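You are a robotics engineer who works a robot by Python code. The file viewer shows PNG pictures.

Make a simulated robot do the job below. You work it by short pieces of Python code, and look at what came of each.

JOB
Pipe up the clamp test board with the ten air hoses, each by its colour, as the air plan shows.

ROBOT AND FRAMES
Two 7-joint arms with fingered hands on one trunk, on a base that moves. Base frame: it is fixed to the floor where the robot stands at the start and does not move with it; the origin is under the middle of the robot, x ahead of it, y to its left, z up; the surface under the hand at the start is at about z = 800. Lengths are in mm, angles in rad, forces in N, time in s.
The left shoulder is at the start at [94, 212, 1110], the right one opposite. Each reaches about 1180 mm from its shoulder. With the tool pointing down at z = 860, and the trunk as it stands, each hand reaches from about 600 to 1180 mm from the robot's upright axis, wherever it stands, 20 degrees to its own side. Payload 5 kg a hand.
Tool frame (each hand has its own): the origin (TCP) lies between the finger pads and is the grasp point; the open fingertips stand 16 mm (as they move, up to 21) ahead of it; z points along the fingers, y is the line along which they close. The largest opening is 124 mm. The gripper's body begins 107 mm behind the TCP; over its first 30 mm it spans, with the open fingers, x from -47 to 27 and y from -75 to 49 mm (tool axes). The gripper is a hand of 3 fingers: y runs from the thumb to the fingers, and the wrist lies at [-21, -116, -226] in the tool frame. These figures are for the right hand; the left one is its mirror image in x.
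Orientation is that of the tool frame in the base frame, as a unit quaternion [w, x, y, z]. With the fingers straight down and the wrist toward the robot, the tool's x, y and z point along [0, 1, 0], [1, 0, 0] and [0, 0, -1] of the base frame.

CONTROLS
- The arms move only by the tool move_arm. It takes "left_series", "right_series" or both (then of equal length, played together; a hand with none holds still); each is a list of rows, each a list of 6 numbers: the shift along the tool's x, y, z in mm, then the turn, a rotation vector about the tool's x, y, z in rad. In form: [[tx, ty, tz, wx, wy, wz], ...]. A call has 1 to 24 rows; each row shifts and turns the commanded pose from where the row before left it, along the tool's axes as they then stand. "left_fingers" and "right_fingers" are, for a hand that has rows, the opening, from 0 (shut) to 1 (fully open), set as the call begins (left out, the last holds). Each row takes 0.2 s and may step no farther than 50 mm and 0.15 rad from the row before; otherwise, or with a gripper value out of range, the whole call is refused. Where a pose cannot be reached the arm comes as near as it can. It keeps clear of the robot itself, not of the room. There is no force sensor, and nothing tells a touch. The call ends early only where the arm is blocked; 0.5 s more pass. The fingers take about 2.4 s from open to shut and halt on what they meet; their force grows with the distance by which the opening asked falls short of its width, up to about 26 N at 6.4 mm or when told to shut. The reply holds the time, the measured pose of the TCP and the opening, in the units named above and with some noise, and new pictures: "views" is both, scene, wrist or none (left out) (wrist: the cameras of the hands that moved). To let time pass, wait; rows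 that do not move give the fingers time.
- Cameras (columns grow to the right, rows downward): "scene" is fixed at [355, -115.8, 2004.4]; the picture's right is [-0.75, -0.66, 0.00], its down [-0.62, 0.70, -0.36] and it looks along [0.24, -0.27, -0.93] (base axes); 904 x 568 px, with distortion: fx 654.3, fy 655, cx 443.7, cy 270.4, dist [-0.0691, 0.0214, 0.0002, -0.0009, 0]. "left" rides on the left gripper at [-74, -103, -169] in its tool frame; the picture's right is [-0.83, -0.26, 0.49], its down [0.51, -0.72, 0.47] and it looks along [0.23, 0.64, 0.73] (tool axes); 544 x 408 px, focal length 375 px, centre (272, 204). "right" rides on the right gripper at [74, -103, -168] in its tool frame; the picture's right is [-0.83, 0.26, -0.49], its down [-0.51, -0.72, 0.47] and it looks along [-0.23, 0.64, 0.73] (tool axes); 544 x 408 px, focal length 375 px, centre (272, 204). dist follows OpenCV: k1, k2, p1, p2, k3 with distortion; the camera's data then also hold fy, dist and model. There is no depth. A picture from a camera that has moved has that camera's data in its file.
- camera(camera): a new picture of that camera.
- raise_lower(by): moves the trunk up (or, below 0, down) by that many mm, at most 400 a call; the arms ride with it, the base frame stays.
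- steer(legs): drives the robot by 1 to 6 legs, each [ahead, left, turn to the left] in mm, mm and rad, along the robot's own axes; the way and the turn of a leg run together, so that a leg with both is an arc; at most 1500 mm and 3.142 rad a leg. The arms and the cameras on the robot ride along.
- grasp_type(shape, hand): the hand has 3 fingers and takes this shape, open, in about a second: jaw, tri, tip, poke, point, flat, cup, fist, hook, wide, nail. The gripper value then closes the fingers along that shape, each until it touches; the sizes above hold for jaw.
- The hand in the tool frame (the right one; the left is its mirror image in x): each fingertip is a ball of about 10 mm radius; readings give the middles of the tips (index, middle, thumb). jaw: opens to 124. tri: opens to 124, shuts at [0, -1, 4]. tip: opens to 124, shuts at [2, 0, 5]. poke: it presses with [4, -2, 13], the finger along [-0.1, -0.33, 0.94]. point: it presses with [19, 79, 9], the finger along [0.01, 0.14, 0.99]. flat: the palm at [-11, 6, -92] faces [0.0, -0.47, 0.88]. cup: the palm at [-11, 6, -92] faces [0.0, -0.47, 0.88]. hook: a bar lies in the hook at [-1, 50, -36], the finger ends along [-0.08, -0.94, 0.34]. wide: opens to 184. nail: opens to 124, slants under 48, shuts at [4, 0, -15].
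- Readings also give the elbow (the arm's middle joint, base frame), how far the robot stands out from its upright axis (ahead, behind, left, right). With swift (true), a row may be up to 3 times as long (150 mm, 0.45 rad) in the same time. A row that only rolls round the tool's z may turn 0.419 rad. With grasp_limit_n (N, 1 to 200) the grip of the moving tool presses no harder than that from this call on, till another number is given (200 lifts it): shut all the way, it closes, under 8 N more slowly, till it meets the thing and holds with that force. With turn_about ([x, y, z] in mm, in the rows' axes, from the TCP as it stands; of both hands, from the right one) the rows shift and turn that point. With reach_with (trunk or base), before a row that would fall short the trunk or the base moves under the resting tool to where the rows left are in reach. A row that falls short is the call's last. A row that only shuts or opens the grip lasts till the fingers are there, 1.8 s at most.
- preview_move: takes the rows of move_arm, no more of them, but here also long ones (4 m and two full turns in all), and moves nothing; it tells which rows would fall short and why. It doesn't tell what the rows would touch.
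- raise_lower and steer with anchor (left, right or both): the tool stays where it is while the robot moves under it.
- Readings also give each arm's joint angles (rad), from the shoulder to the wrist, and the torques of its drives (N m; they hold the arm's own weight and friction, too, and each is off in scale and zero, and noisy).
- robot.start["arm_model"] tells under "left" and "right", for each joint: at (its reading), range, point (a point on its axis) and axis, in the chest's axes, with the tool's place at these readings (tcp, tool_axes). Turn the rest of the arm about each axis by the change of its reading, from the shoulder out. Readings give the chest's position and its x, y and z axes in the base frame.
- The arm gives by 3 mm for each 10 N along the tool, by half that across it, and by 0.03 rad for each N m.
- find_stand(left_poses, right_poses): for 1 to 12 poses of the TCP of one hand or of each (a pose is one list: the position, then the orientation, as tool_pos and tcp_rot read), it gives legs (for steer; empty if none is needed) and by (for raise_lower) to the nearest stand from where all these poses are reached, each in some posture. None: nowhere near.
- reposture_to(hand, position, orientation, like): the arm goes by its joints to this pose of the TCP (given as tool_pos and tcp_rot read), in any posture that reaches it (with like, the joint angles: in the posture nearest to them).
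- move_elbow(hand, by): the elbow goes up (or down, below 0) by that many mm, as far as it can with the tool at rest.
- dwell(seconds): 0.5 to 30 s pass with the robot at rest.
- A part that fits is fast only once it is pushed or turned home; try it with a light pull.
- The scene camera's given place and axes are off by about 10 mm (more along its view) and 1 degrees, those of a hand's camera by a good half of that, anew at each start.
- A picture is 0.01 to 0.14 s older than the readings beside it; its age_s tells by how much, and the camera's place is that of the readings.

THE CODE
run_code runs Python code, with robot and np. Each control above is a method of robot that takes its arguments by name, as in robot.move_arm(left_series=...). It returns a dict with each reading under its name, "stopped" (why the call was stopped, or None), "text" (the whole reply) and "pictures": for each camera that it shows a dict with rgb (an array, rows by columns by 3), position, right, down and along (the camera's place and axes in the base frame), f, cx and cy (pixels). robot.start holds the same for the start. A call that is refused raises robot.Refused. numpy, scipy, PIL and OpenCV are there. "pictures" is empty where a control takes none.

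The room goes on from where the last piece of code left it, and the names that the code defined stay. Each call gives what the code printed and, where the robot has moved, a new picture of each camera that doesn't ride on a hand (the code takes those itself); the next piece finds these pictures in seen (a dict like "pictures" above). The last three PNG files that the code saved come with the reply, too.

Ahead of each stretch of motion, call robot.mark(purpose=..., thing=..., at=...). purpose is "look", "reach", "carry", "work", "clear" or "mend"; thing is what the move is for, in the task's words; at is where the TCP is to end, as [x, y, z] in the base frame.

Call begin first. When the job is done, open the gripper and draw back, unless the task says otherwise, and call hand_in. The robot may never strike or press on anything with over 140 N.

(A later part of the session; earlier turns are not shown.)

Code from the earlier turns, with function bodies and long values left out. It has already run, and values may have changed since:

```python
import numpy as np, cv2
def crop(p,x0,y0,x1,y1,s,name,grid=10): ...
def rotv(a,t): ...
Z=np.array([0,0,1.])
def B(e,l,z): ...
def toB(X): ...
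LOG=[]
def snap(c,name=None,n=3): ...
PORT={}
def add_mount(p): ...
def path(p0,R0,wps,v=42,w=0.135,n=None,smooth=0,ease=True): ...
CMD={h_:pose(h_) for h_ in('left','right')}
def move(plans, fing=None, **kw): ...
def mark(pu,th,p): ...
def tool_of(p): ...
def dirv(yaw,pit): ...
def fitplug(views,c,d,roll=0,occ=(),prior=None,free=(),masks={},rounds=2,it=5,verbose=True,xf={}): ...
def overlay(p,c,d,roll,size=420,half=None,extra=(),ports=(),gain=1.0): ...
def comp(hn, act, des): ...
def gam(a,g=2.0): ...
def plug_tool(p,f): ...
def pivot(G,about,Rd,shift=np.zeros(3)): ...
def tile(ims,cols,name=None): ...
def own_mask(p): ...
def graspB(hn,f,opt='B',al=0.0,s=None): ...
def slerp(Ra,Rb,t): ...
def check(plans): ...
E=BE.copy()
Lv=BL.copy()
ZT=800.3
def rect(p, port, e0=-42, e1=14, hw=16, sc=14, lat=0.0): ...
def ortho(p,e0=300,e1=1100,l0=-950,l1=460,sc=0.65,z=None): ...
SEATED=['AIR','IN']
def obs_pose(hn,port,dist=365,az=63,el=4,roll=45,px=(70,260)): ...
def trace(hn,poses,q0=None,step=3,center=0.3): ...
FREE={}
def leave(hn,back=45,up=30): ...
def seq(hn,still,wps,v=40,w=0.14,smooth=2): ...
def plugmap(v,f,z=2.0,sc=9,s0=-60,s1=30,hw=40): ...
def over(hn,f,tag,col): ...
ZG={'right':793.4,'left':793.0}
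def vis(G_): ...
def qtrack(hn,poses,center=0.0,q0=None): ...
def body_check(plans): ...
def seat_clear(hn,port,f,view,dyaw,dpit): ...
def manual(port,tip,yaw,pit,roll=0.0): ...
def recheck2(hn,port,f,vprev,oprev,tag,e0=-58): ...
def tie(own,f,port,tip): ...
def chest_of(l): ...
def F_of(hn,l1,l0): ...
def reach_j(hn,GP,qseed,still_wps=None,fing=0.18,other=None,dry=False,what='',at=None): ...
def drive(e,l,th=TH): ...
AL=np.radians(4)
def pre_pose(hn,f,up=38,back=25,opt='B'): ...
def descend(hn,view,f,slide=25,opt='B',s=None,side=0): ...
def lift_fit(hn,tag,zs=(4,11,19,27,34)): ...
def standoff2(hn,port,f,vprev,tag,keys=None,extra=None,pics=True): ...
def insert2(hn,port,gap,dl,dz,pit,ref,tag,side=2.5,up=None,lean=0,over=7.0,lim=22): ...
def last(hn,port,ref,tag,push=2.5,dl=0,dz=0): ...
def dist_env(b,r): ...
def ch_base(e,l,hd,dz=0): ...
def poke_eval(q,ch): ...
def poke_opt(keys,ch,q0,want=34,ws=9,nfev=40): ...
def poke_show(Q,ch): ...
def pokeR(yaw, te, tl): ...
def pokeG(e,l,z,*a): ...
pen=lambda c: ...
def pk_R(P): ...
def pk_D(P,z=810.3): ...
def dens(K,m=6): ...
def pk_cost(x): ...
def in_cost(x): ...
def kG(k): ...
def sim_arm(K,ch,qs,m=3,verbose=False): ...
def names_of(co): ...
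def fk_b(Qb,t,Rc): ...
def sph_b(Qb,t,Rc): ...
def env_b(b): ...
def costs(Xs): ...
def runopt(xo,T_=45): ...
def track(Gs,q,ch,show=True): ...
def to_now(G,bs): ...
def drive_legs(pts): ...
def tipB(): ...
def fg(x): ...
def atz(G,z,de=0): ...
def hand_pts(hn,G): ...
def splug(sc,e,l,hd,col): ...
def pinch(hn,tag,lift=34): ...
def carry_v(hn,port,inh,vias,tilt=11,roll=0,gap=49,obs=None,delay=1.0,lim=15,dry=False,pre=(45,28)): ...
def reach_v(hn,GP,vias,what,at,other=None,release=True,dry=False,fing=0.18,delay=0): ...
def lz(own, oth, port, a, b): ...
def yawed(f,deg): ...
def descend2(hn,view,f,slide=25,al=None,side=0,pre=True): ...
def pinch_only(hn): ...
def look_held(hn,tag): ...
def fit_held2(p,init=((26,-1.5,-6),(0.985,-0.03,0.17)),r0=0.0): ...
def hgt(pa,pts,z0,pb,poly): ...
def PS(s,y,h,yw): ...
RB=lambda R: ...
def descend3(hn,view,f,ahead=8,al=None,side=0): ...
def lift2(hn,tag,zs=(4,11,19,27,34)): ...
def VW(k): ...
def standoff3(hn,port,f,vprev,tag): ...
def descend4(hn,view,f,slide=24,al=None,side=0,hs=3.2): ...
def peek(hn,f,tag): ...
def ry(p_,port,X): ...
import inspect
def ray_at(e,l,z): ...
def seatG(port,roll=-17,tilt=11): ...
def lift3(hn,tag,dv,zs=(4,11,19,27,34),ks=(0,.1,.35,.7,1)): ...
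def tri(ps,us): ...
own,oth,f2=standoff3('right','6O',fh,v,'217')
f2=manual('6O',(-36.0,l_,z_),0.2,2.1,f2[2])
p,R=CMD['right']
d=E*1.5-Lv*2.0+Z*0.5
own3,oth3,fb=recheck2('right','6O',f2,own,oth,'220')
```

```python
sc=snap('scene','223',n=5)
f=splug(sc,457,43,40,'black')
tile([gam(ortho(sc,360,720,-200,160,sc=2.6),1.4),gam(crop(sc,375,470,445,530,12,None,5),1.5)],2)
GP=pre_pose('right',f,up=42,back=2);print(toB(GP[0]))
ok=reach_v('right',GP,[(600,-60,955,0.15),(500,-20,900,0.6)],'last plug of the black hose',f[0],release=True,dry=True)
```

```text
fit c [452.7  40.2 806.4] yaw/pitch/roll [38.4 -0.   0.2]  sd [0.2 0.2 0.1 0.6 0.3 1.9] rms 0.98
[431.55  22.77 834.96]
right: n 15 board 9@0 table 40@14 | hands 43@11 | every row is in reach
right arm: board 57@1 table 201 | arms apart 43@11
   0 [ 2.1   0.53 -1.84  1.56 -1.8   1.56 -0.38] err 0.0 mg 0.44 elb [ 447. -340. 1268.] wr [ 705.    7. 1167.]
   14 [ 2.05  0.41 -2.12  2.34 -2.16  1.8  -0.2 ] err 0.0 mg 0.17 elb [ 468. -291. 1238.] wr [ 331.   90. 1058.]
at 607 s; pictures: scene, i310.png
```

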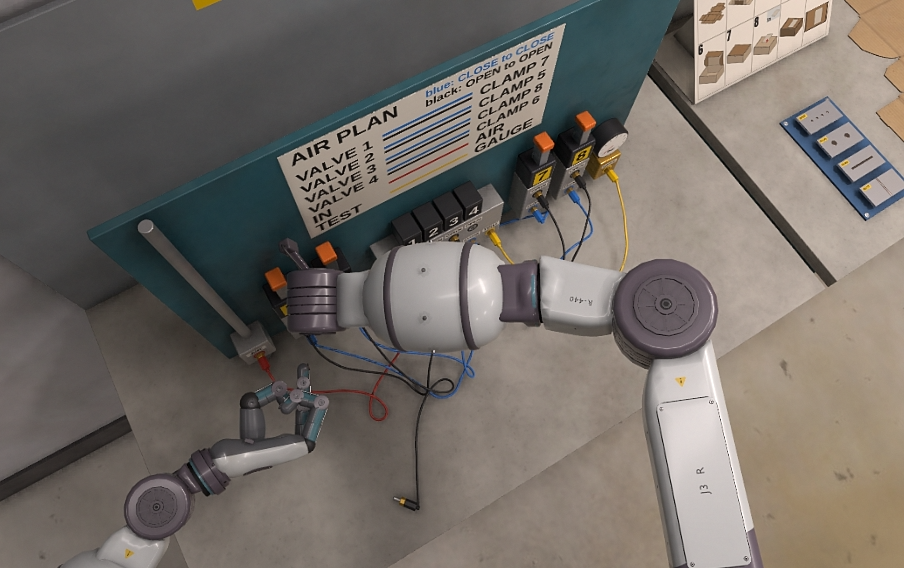

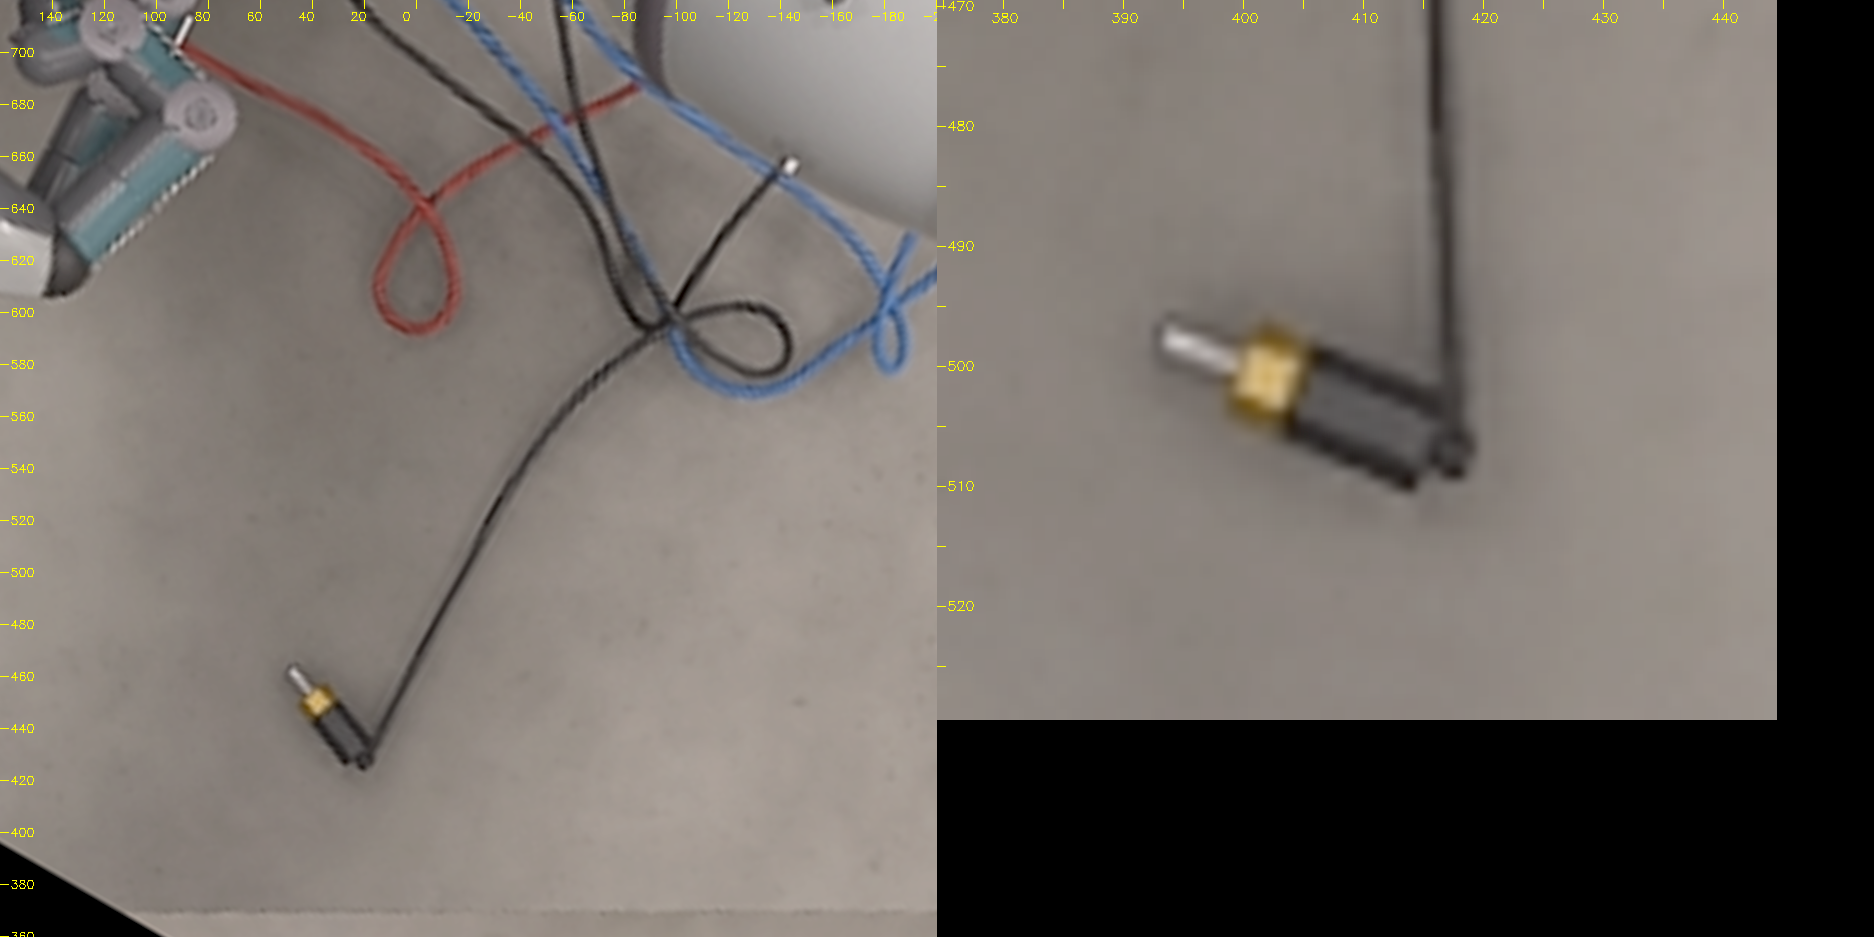

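```python
def about(f,deg,u=-30):
    Rz_=rotv(Z,np.radians(deg));pv=f[0]+f[1]*u;return (pv+Rz_@(f[0]-pv),Rz_@f[1],f[2])
def gp(f,du=0,dw=0,dz=0,dyaw=0):
    G=graspB('right',f,'B',al=AL);dh=dirv(np.arctan2(f[1][1],f[1][0]),0);G=(G[0]+dh*du+np.cross(Z,dh)*dw+Z*dz,G[1])
    piv=G[0]+G[1]@np.array([4.,0,-15]);return pivot(G,piv,rotv(Z,np.radians(dyaw)),np.zeros(3))
GP=gp(f,du=6,dz=42,dyaw=10);print(toB(GP[0]))
still,wps=leave('right')
W=wps+[(B(610,-70,955),slerp(CMD['right'][1],GP[1],0.1)),(B(500,-35,900),slerp(CMD['right'][1],GP[1],0.55)),GP]
pl=seq('right',still,W,w=0.148)
ext=[gp(f,du=14,dz=9,dyaw=10),gp(f,du=14,dz=0,dyaw=10),gp(about(f,14),du=16,dw=6,dyaw=5),gp(about(f,28),du=16,dw=6),gp(about(f,28)),gp(about(f,35),dz=10),gp(about(f,35),dz=34)]
ok=check({'right':pl+ext});body_check({'right':pl+ext});trace('right',pl+ext,step=3,center=0.0)
XL,rL=hand_pts('left',CMD['left'])
for i,g in enumerate(pl+ext):
    X,r=hand_pts('right',g);D=np.linalg.norm(X[:,None]-XL[None],axis=2)-r[:,None]-rL[None];a,b=np.unravel_index(D.argmin(),D.shape);print(i,toB(g[0]).round(),round(D.min()),a,b,toB(XL[b]).round())
```

```text
[438.17  27.37 834.96]
right: n 22 board 9@0 table -2@16 | hands 57@10 | every row is in reach
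right arm: board 57@1 table 156 | arms apart 57@10
   0 [ 2.1   0.53 -1.84  1.56 -1.8   1.56 -0.38] err 0.0 mg 0.44 elb [ 447. -340. 1268.] wr [ 705.    7. 1167.]
   3 [ 2.12  0.56 -1.83  1.61 -1.78  1.59 -0.38] err 0.0 mg 0.42 elb [ 440. -351. 1279.] wr [ 694.    0. 1188.]
   6 [ 2.16  0.69 -1.85  1.91 -1.8   1.64 -0.26] err 0.0 mg 0.37 elb [ 407. -403. 1292.] wr [ 594.  -12. 1199.]
   9 [ 2.16  0.72 -1.93  2.21 -1.95  1.67 -0.25] err 0.0 mg 0.31 elb [ 399. -416. 1286.] wr [ 472.    3. 1160.]
   12 [ 2.1   0.56 -2.07  2.35 -2.17  1.72 -0.32] err 0.0 mg 0.16 elb [ 441. -353. 1263.] wr [ 368.   50. 1094.]
   15 [ 2.02  0.41 -2.18  2.31 -2.32  1.72 -0.35] err 0.0 mg 0.20 elb [ 467. -292. 1223.] wr [ 333.   81. 1025.]
   18 [ 2.06  0.41 -2.28  2.36 -2.52  1.59 -0.53] err 0.0 mg 0.15 elb [ 467. -295. 1240.] wr [ 311.   55. 1016.]
   21 [ 2.16  0.48 -2.32  2.44 -2.55  1.51 -0.64] err 0.0 mg 0.07 elb [ 453. -326. 1282.] wr [ 309.   23. 1050.]
0 [764. -39. 924.] 59 17 0 [ 668.   70. 1052.]
1 [764. -39. 924.] 59 17 0 [ 668.   70. 1052.]
2 [759. -42. 934.] 66 17 0 [ 668.   70. 1052.]
3 [754. -45. 945.] 73 17 0 [ 668.   70. 1052.]
4 [726. -48. 952.] 72 13 0 [ 668.   70. 1052.]
5 [693. -53. 957.] 65 12 0 [ 668.   70. 1052.]
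6 [656. -59. 957.] 71 12 0 [ 668.   70. 1052.]
7 [619. -62. 951.] 71 13 5 [ 613.   67. 1062.]
8 [583. -59. 939.] 77 13 5 [ 613.   67. 1062.]
9 [549. -50. 924.] 64 19 5 [ 613.   67. 1062.]
10 [518. -37. 906.] 57 19 7 [ 588.   89. 1061.]
11 [491. -21. 886.] 58 19 8 [ 565.  113. 1059.]
12 [468.  -2. 866.] 77 19 14 [ 570.  151. 1055.]
13 [451.  14. 849.] 105 19 14 [ 570.  151. 1055.]
14 [438.  27. 835.] 126 19 14 [ 570.  151. 1055.]
15 [444.  32. 802.] 129 19 14 [ 570.  151. 1055.]
16 [444.  32. 793.] 132 19 14 [ 570.  151. 1055.]
17 [438.  41. 793.] 152 14 4 [ 572.  118. 1030.]
18 [432.  43. 793.] 152 14 4 [ 572.  118. 1030.]
19 [431.  26. 793.] 161 14 4 [ 572.  118. 1030.]
20 [431.  26. 803.] 154 14 4 [ 572.  118. 1030.]
21 [431.  26. 827.] 143 14 4 [ 572.  118. 1030.]
at 607 s; pictures: scene
```

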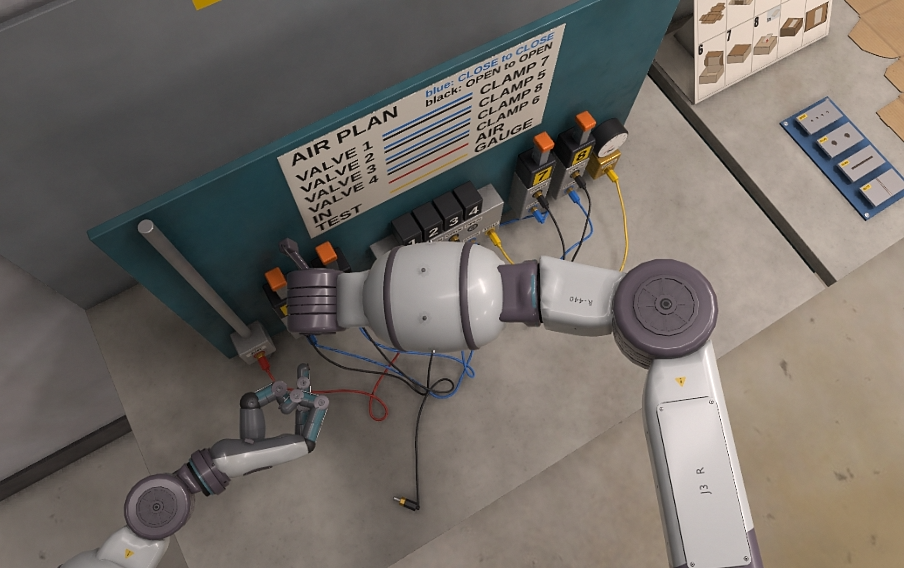

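```python
mark('clear','black hose plug in CLAMP 6 OPEN',pl[4][0]);move({'right':pl[:5]},{'right':0.18})
vo=snap('right','R224',n=5);vo['dv']=own['dv'].copy();vl=snap('left','L224',n=5);vl['dv']=oth['dv'].copy()
tile([rect(vo,'6O',-45,12,13,18),rect(vl,'6O',-45,12,13,18)],1)
SEATED.append('6O')
```

```text
right t 608.3 B [727.2 -44.9 953. ] open 22.6 tips [5.1, 20.6, -13.6] [2.1, -21.7, -17.4] q [2.131, 0.592, -1.824, 1.686, -1.782, 1.611, -0.339] elb [ 430. -364. 1282.]
   err [1.2 3.  0.6] [-0.  1.  3.]
at 608 s; pictures: scene, i311.png
```

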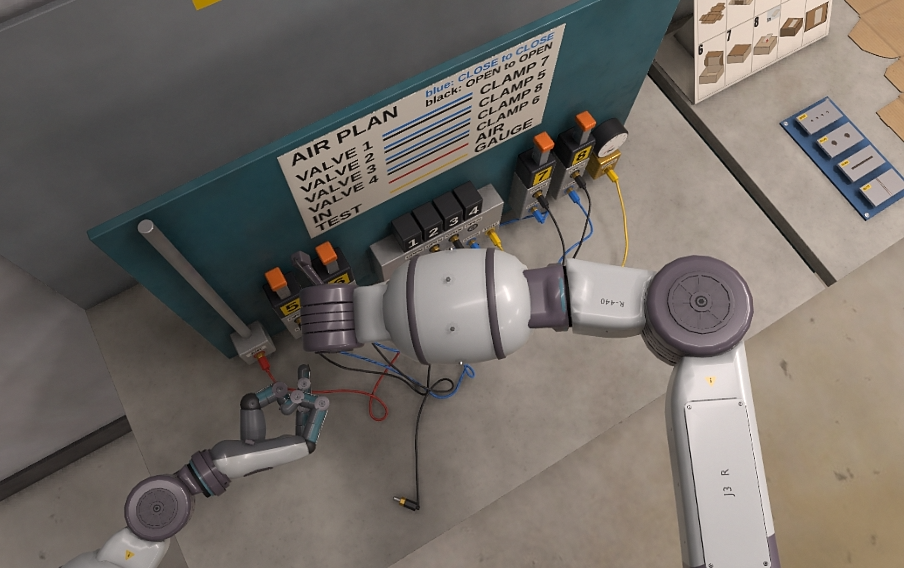

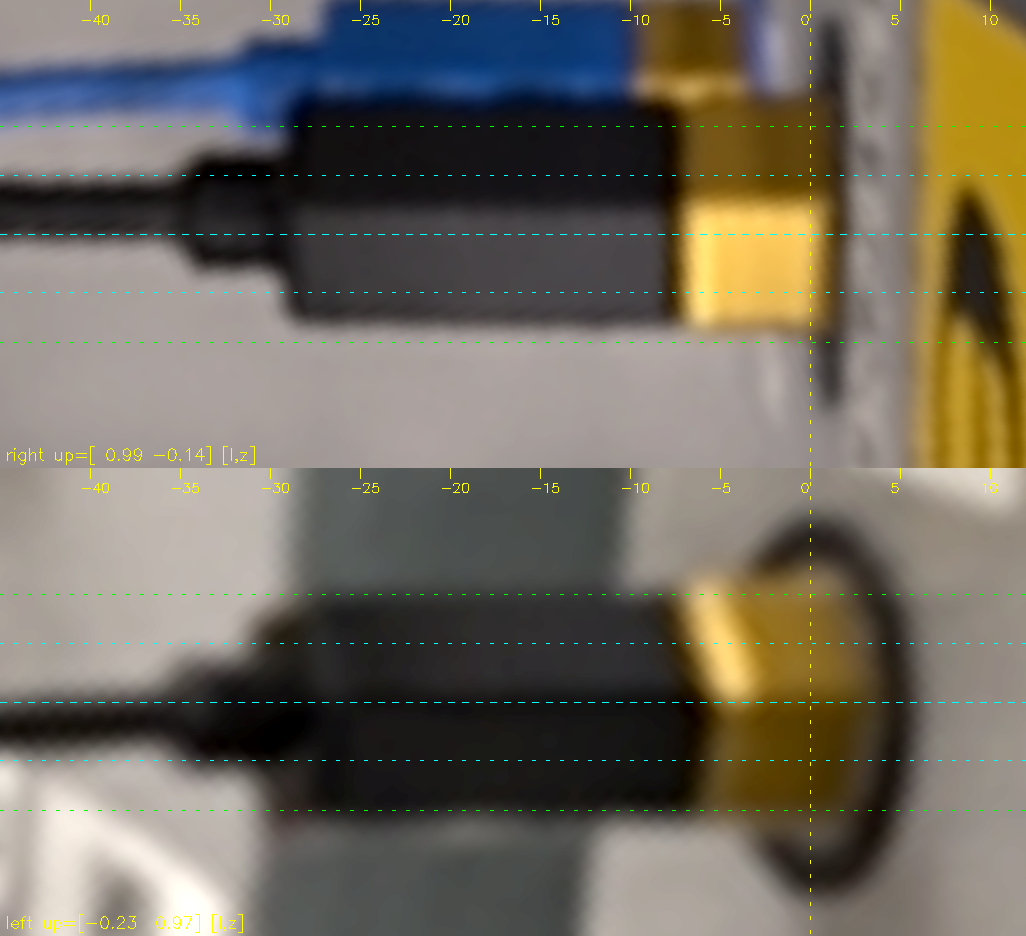

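```python
mark('reach','last plug of the black hose',f[0]);move({'right':pl[5:]})
v,fa=over('right',f,'225','black')
```

```text
right t 610.8 B [439.2  25.3 834.1] open 22.6 tips [5.1, 20.6, -13.6] [2.1, -21.7, -17.4] q [2.035, 0.438, -2.15, 2.347, -2.292, 1.744, -0.367] elb [ 463. -301. 1246.]
   err [ 1.1 -2.1 -0.9] [-9. -2.  1.]
fit c [454.3  41.5 806.3] yaw/pitch/roll [42.6 -0.2 -2.6]  sd [0.1 0.1 0.2 0.4 0.5 1.2] rms 0.96
at 611 s; pictures: scene, i312.png
```

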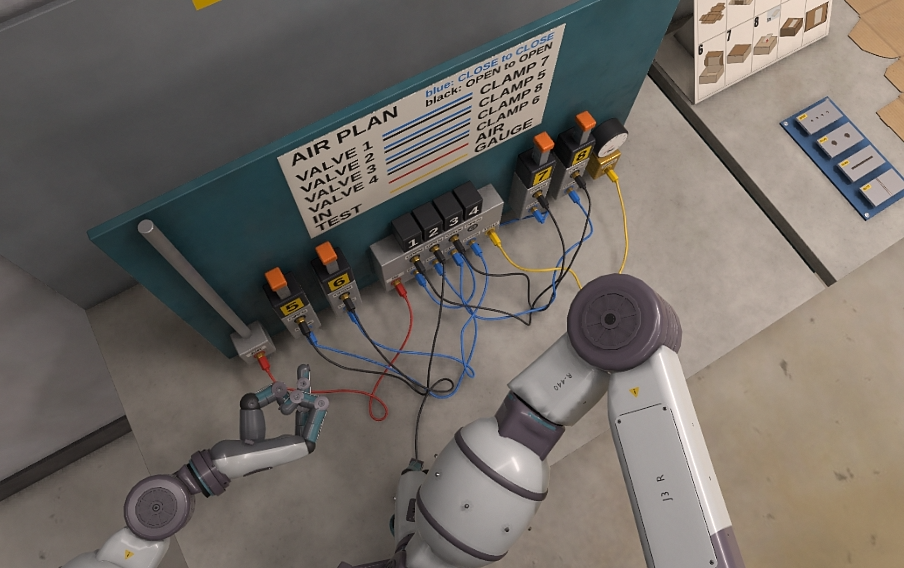

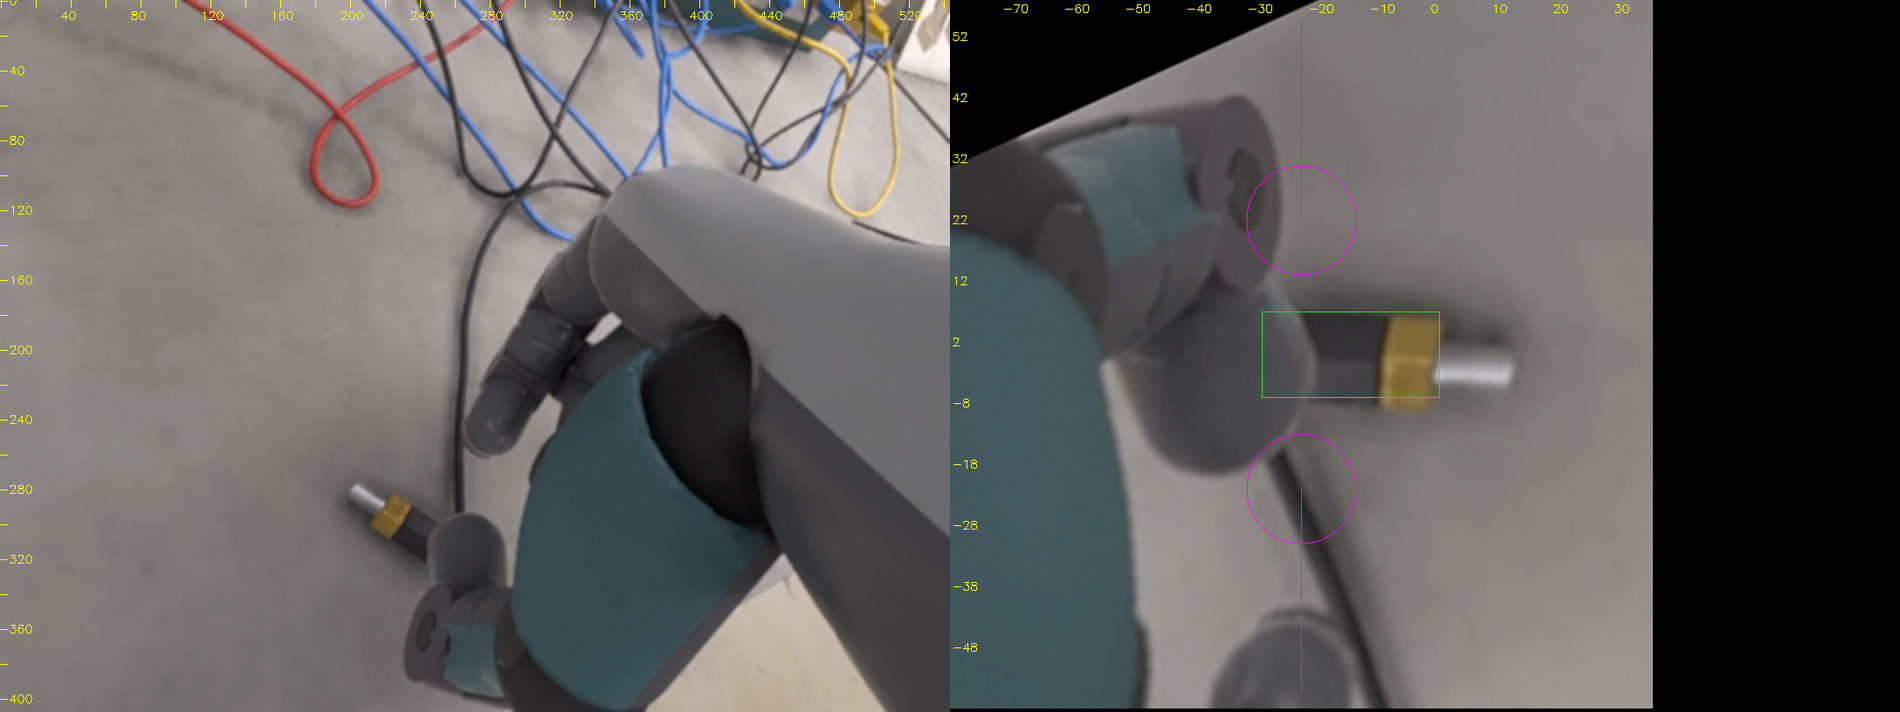

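```python
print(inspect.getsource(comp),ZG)
fm=about(fa,-1.5,u=-8)
def cg(G,view,up):
    g=comp('right',tool_of(view),G);return (np.r_[g[0][:2],ZG['right']-0.24+up],g[1])
p,R=CMD['right']
a=cg(gp(fm,du=16,dyaw=8),v,10)
rows=path(p,R,[a],n=2,ease=False)+[cg(gp(fm,du=16,dyaw=8),v,3.0),cg(gp(about(fm,3),du=16,dw=5,dyaw=7),v,2.3),cg(gp(about(fm,11),du=16,dw=6,dyaw=4),v,2.3),cg(gp(about(fm,19),du=16,dw=6,dyaw=2),v,2.3),cg(gp(about(fm,26),du=15,dw=6),v,2.3),cg(gp(about(fm,26),du=9,dw=0.5),v,2.0)]
if check({'right':rows}):
    mark('reach','last plug of the black hose, swinging it clear of its hose',rows[-1][0]);move({'right':rows})
    v,fb=peek('right',about(fm,26),'226')
    tile([plugmap(v,fb,4.0,sc=9,s0=-70,s1=35,hw=50)],1)
```

```text
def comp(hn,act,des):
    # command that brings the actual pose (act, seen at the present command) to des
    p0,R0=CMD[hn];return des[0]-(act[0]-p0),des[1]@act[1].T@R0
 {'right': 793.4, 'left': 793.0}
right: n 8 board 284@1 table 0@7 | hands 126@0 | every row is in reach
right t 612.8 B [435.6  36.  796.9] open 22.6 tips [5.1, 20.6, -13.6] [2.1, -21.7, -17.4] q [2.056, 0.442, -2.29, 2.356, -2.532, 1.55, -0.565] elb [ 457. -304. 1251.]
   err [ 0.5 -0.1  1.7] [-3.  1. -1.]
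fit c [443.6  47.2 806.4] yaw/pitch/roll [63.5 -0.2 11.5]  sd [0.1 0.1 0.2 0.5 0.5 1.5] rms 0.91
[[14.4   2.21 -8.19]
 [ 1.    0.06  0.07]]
at 613 s; pictures: scene, i313.png, i314.png
```

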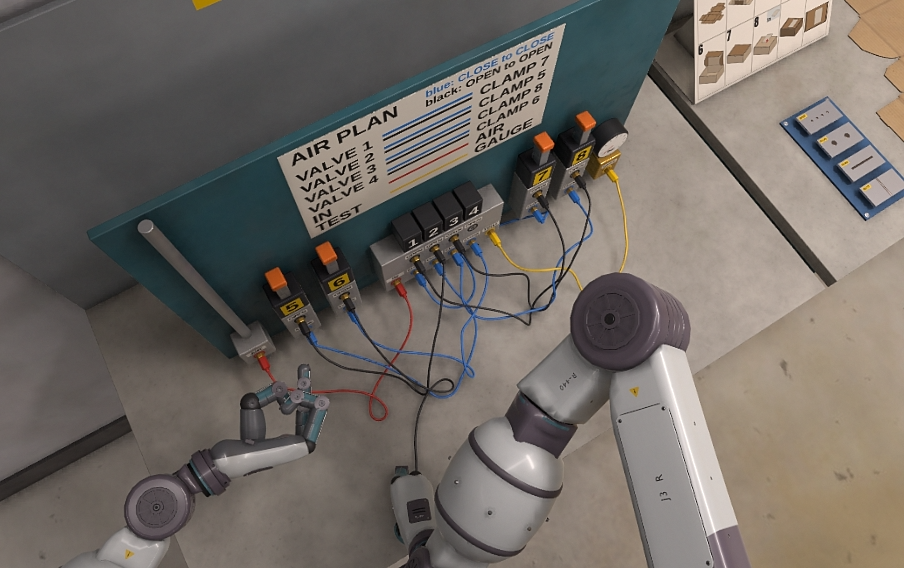

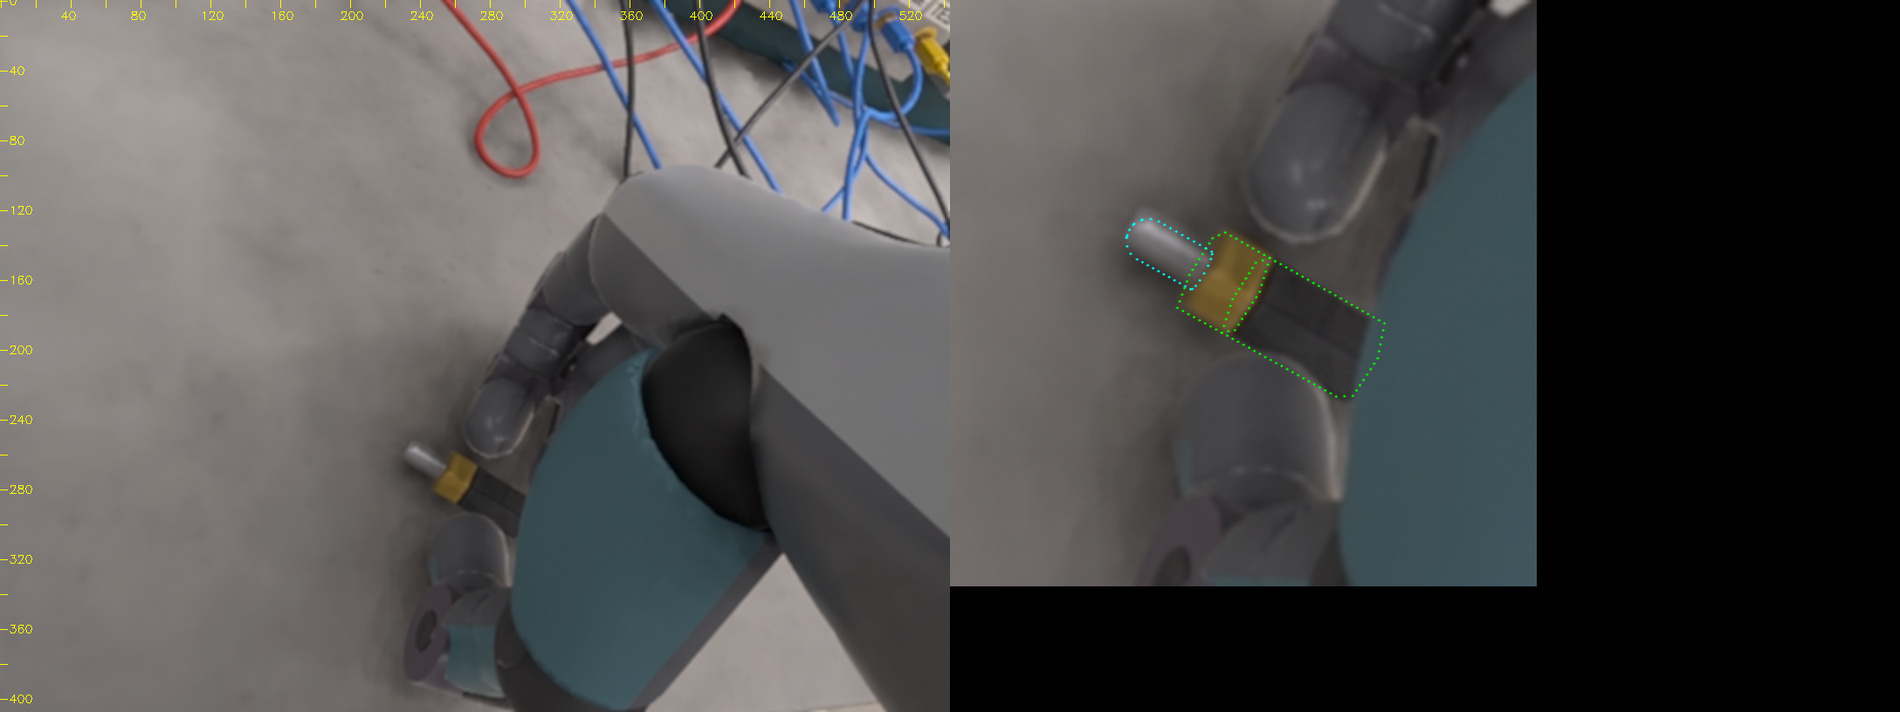

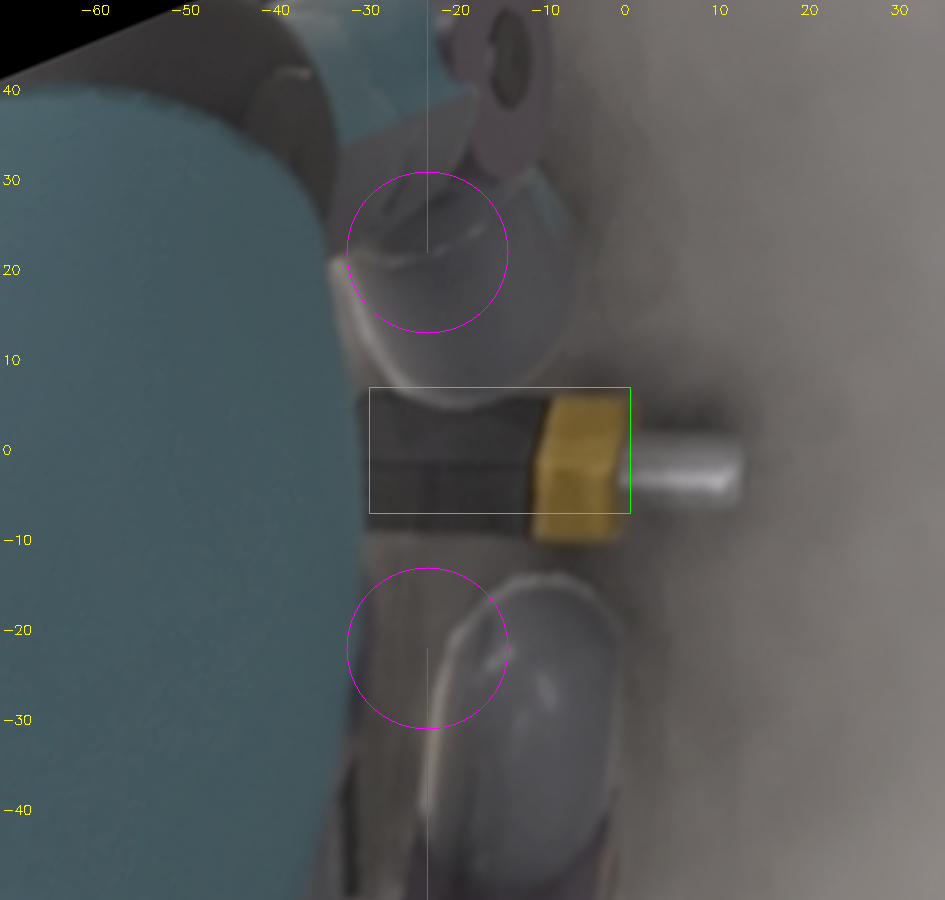

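```python
g=cg(gp(fb,du=1.0),v,0.0);p,R=CMD['right']
print(toB(g[0]-p).round(1))
rows=[((p+g[0])/2,slerp(R,g[1],0.6)),g]
mark('reach','last plug of the black hose',g[0]);move({'right':rows})
v2=snap('right','R227',n=5);add_mount(v2);fc=fitplug([v2],*fb,prior=lambda c,d,ro:[(c[2]-ZT-6.1)/0.2,d[2]/0.01],masks={'right':own_mask(v2)},rounds=3);pt=plug_tool(v2,fc);print(np.round(pt,2))
if 22.5<pt[0][0]<29 and abs(pt[0][1])<4.5 and pinch_only('right'):
    mark('carry','last black hose to VALVE 4 OPEN',PORT['4O']-E*40)
    v,fh=lift3('right','228',E*8);inh=plug_tool(v,fh);print(np.round(inh,2))
else: tile([gam(crop(v2,0,0,544,408,2,None,20),1.2),overlay(v2,*fc,size=760,half=45,gain=1.3)],2)
```

```text
[ -3.  -10.2  -2. ]
right t 613.6 B [431.9  26.  794.9] open 22.4 tips [5.1, 20.6, -13.6] [2.1, -21.7, -17.4] q [2.037, 0.449, -2.288, 2.361, -2.524, 1.597, -0.515] elb [ 459. -311. 1242.]
   err [-0.3  0.2  1.7] [-7.  1. -1.]
fit c [443.7  47.7 806.4] yaw/pitch/roll [65.6 -0.2 10.3]  sd [0.1 0.1 0.2 0.4 0.4 1.3] rms 0.88
[[25.43 -0.18 -9.64]
 [ 1.   -0.04  0.07]]
right t 616.0 B [432.1  25.9 795.2] open 7.7 tips [6.5, 12.1, -13.4] [3.4, -17.2, -16.8] q [2.039, 0.449, -2.288, 2.361, -2.522, 1.597, -0.515] elb [ 459. -311. 1242.]
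   err [-0.1  0.   2. ] [-7.  1. -1.]
  tips apart 29.3
right t 617.5 B [440.4  24.8 827.9] open 5.0 tips [6.7, 12.7, -14.8] [4.2, -15.0, -15.3] q [2.093, 0.471, -2.248, 2.389, -2.461, 1.599, -0.55] elb [ 453. -318. 1267.]
   err [ 0.3 -1.   0.7] [-7.  1. -1.]
fit c [451.2  49.6 835.9] yaw/pitch/roll [66.7 -1.  -4.4]  sd [0.2 0.4 0.6 0.6 0.9 1.2] rms 0.92
  tool: c [27.1 -2.  -6.3] d [ 0.99 -0.06  0.08] | index [-13.5   6.8 -21.8] thumb [ 14.3   7.  -22.8]
[[27.09 -1.99 -6.27]
 [ 0.99 -0.06  0.08]]
at 617 s; pictures: scene, i315.png
```

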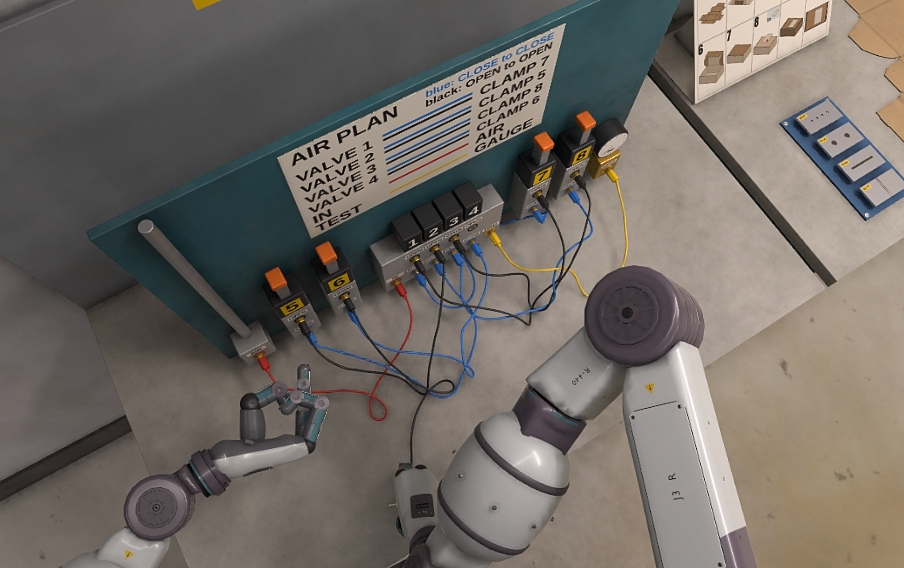

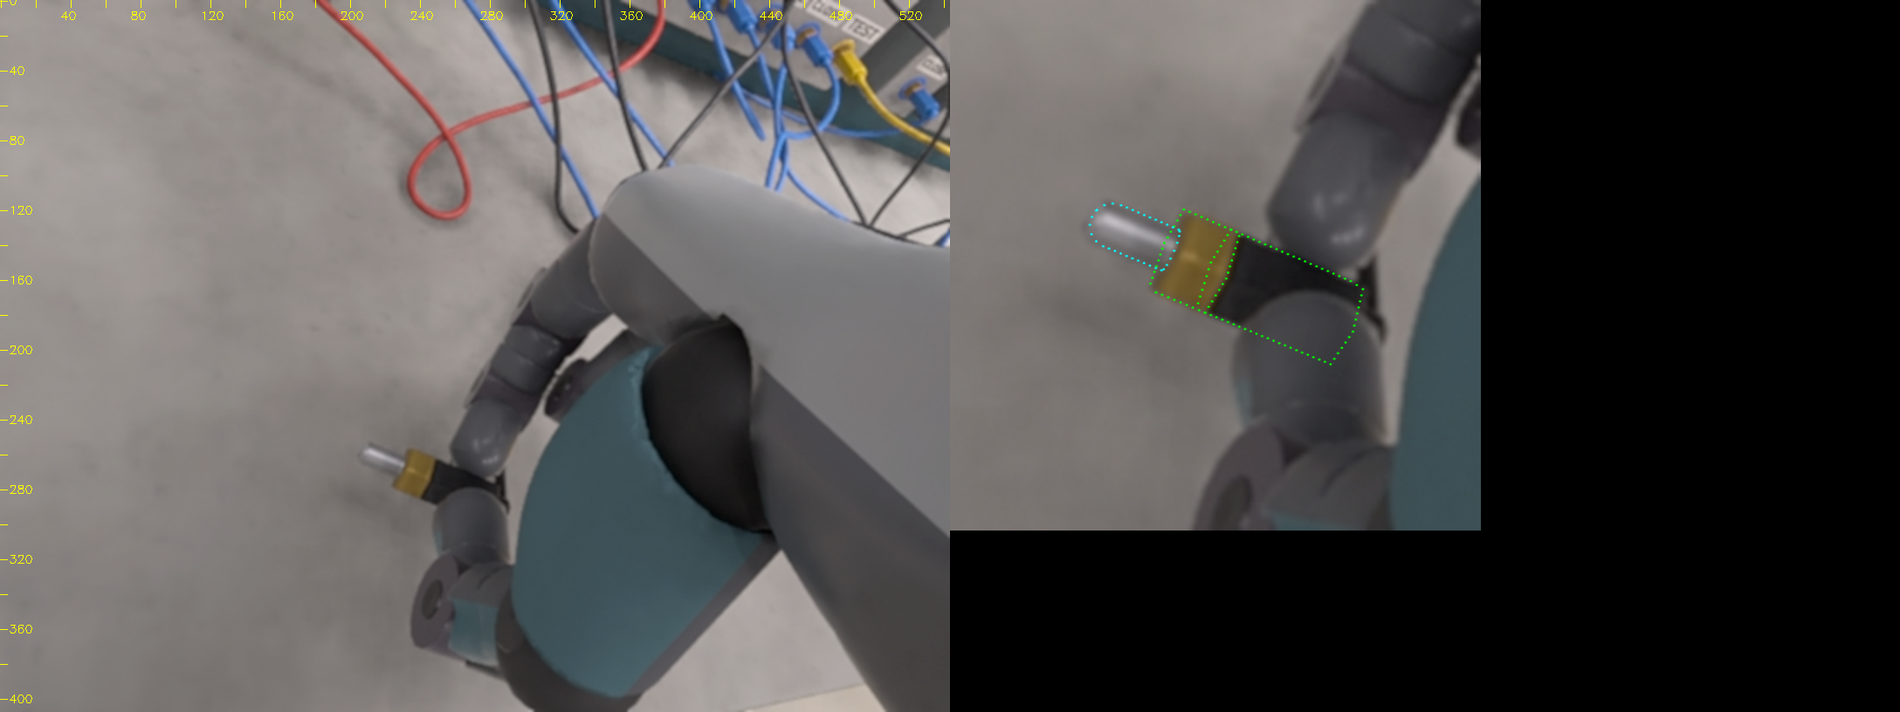

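```python
vias=[(480,-60,900,0.3),(555,-185,995,0.7)]
GO=obs_pose('left','4O',el=13)
r=carry_v('right','4O',inh,vias,tilt=10.5,roll=-18,obs=GO,delay=9,dry=True)
```

```text
plug pitch 5.7 | seated board 8.6(#19,box0) table 125(#0) (np.float64(8.9), '3O', 11) cam e 805.3
right: n 14 board 58@13 table 50@0 | left: n 18 board 110@14 table 194@0 | hands 49@17 | every row is in reach
right arm: board 111@17 table 209 | left arm: board 147@17 table 233 | arms apart 49@17
[187.4, 175.4, 156.5, 135.3, 111.0, 83.7, 58.8, 37.4]
   0 [ 2.13  0.54 -2.23  2.41 -2.42  1.58 -0.55] err 0.0 mg 0.11 elb [ 438. -349. 1280.] wr [ 332.   26. 1070.]
   13 [ 2.25  0.95 -2.08  1.7  -1.82  1.37 -0.67] err 0.0 mg 0.49 elb [ 313. -499. 1308.] wr [ 656. -257. 1167.]
at 617 s; pictures: scene
```

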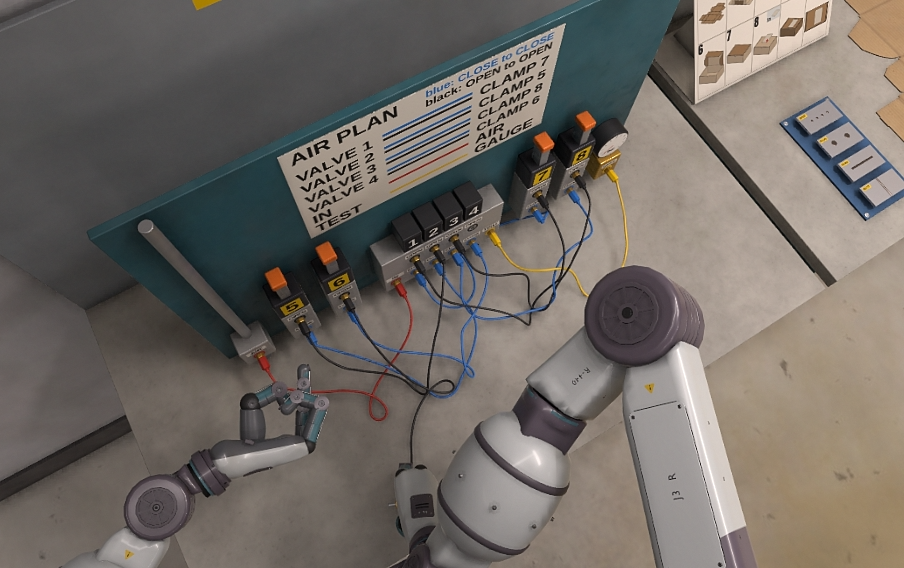

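```python
r=carry_v('right','4O',inh,vias,tilt=10.5,roll=-18,obs=GO,delay=8,dry=False)
own,oth,f2=standoff3('right','4O',fh,v,'229')
```

```text
plug pitch 5.7 | seated board 8.6(#19,box0) table 125(#0) (np.float64(8.9), '3O', 11) cam e 805.3
right: n 14 board 58@13 table 50@0 | left: n 17 board 110@13 table 194@0 | hands 49@16 | every row is in reach
right arm: board 111@16 table 209 | left arm: board 147@16 table 233 | arms apart 49@16
[187.4, 175.4, 156.5, 135.3, 111.0, 83.7, 58.8, 37.4]
   0 [ 2.13  0.54 -2.23  2.41 -2.42  1.58 -0.55] err 0.0 mg 0.11 elb [ 438. -349. 1280.] wr [ 332.   26. 1070.]
   13 [ 2.25  0.95 -2.08  1.7  -1.82  1.37 -0.67] err 0.0 mg 0.49 elb [ 313. -499. 1308.] wr [ 656. -257. 1167.]
right t 621.4 B [ 716.6 -299.   927.4] open 4.6 tips [5.5, 11.6, -13.6] [3.5, -14.9, -15.9] q [2.246, 0.949, -2.072, 1.696, -1.822, 1.381, -0.679] elb [ 316. -497. 1309.]
   err [2.  0.8 4.1] [-3.  1.  1.]
left t 621.4 B [ 662.3 -189.2 1059.6] open 0.0 tips [-5.1, 0.7, 4.0] [-8.2, -3.9, -49.7] q [1.852, 0.435, -1.676, 1.778, -0.644, 0.065, 0.218] elb [ 458.  466. 1178.]
   err [-3.   0.7 -0.8] [ 1. -1. -0.]
R229 4O [-2.8  2.2] 0.32
R229 ['4O'] dv [-0.6 -1.2  0.1 -1.4  1.3 -0.4] res 0.03
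L229 4O [ 8.  -8.5] 0.31
L229 ['4O'] dv [  0.5  -0.1   3.3 -17.2  -0.9   1.1] res 0.09
fit c [ 741.7 -300.1  940.9] yaw/pitch/roll [-0.3  7.  14.5]  sd [0.1 0.1 0.2 0.3 0.5 0.7] rms 1.13
  tip rel. port [-34.8   1.7   7. ] r0 14.0
  tool: c [27.6 -3.6 -8.3] d [ 1.   -0.06  0.06] | index [-14.5  -0.4 -23.2] thumb [ 10.1   9.7 -23.8]
at 621 s; pictures: scene, i316.png, i317.png, i318.png
```

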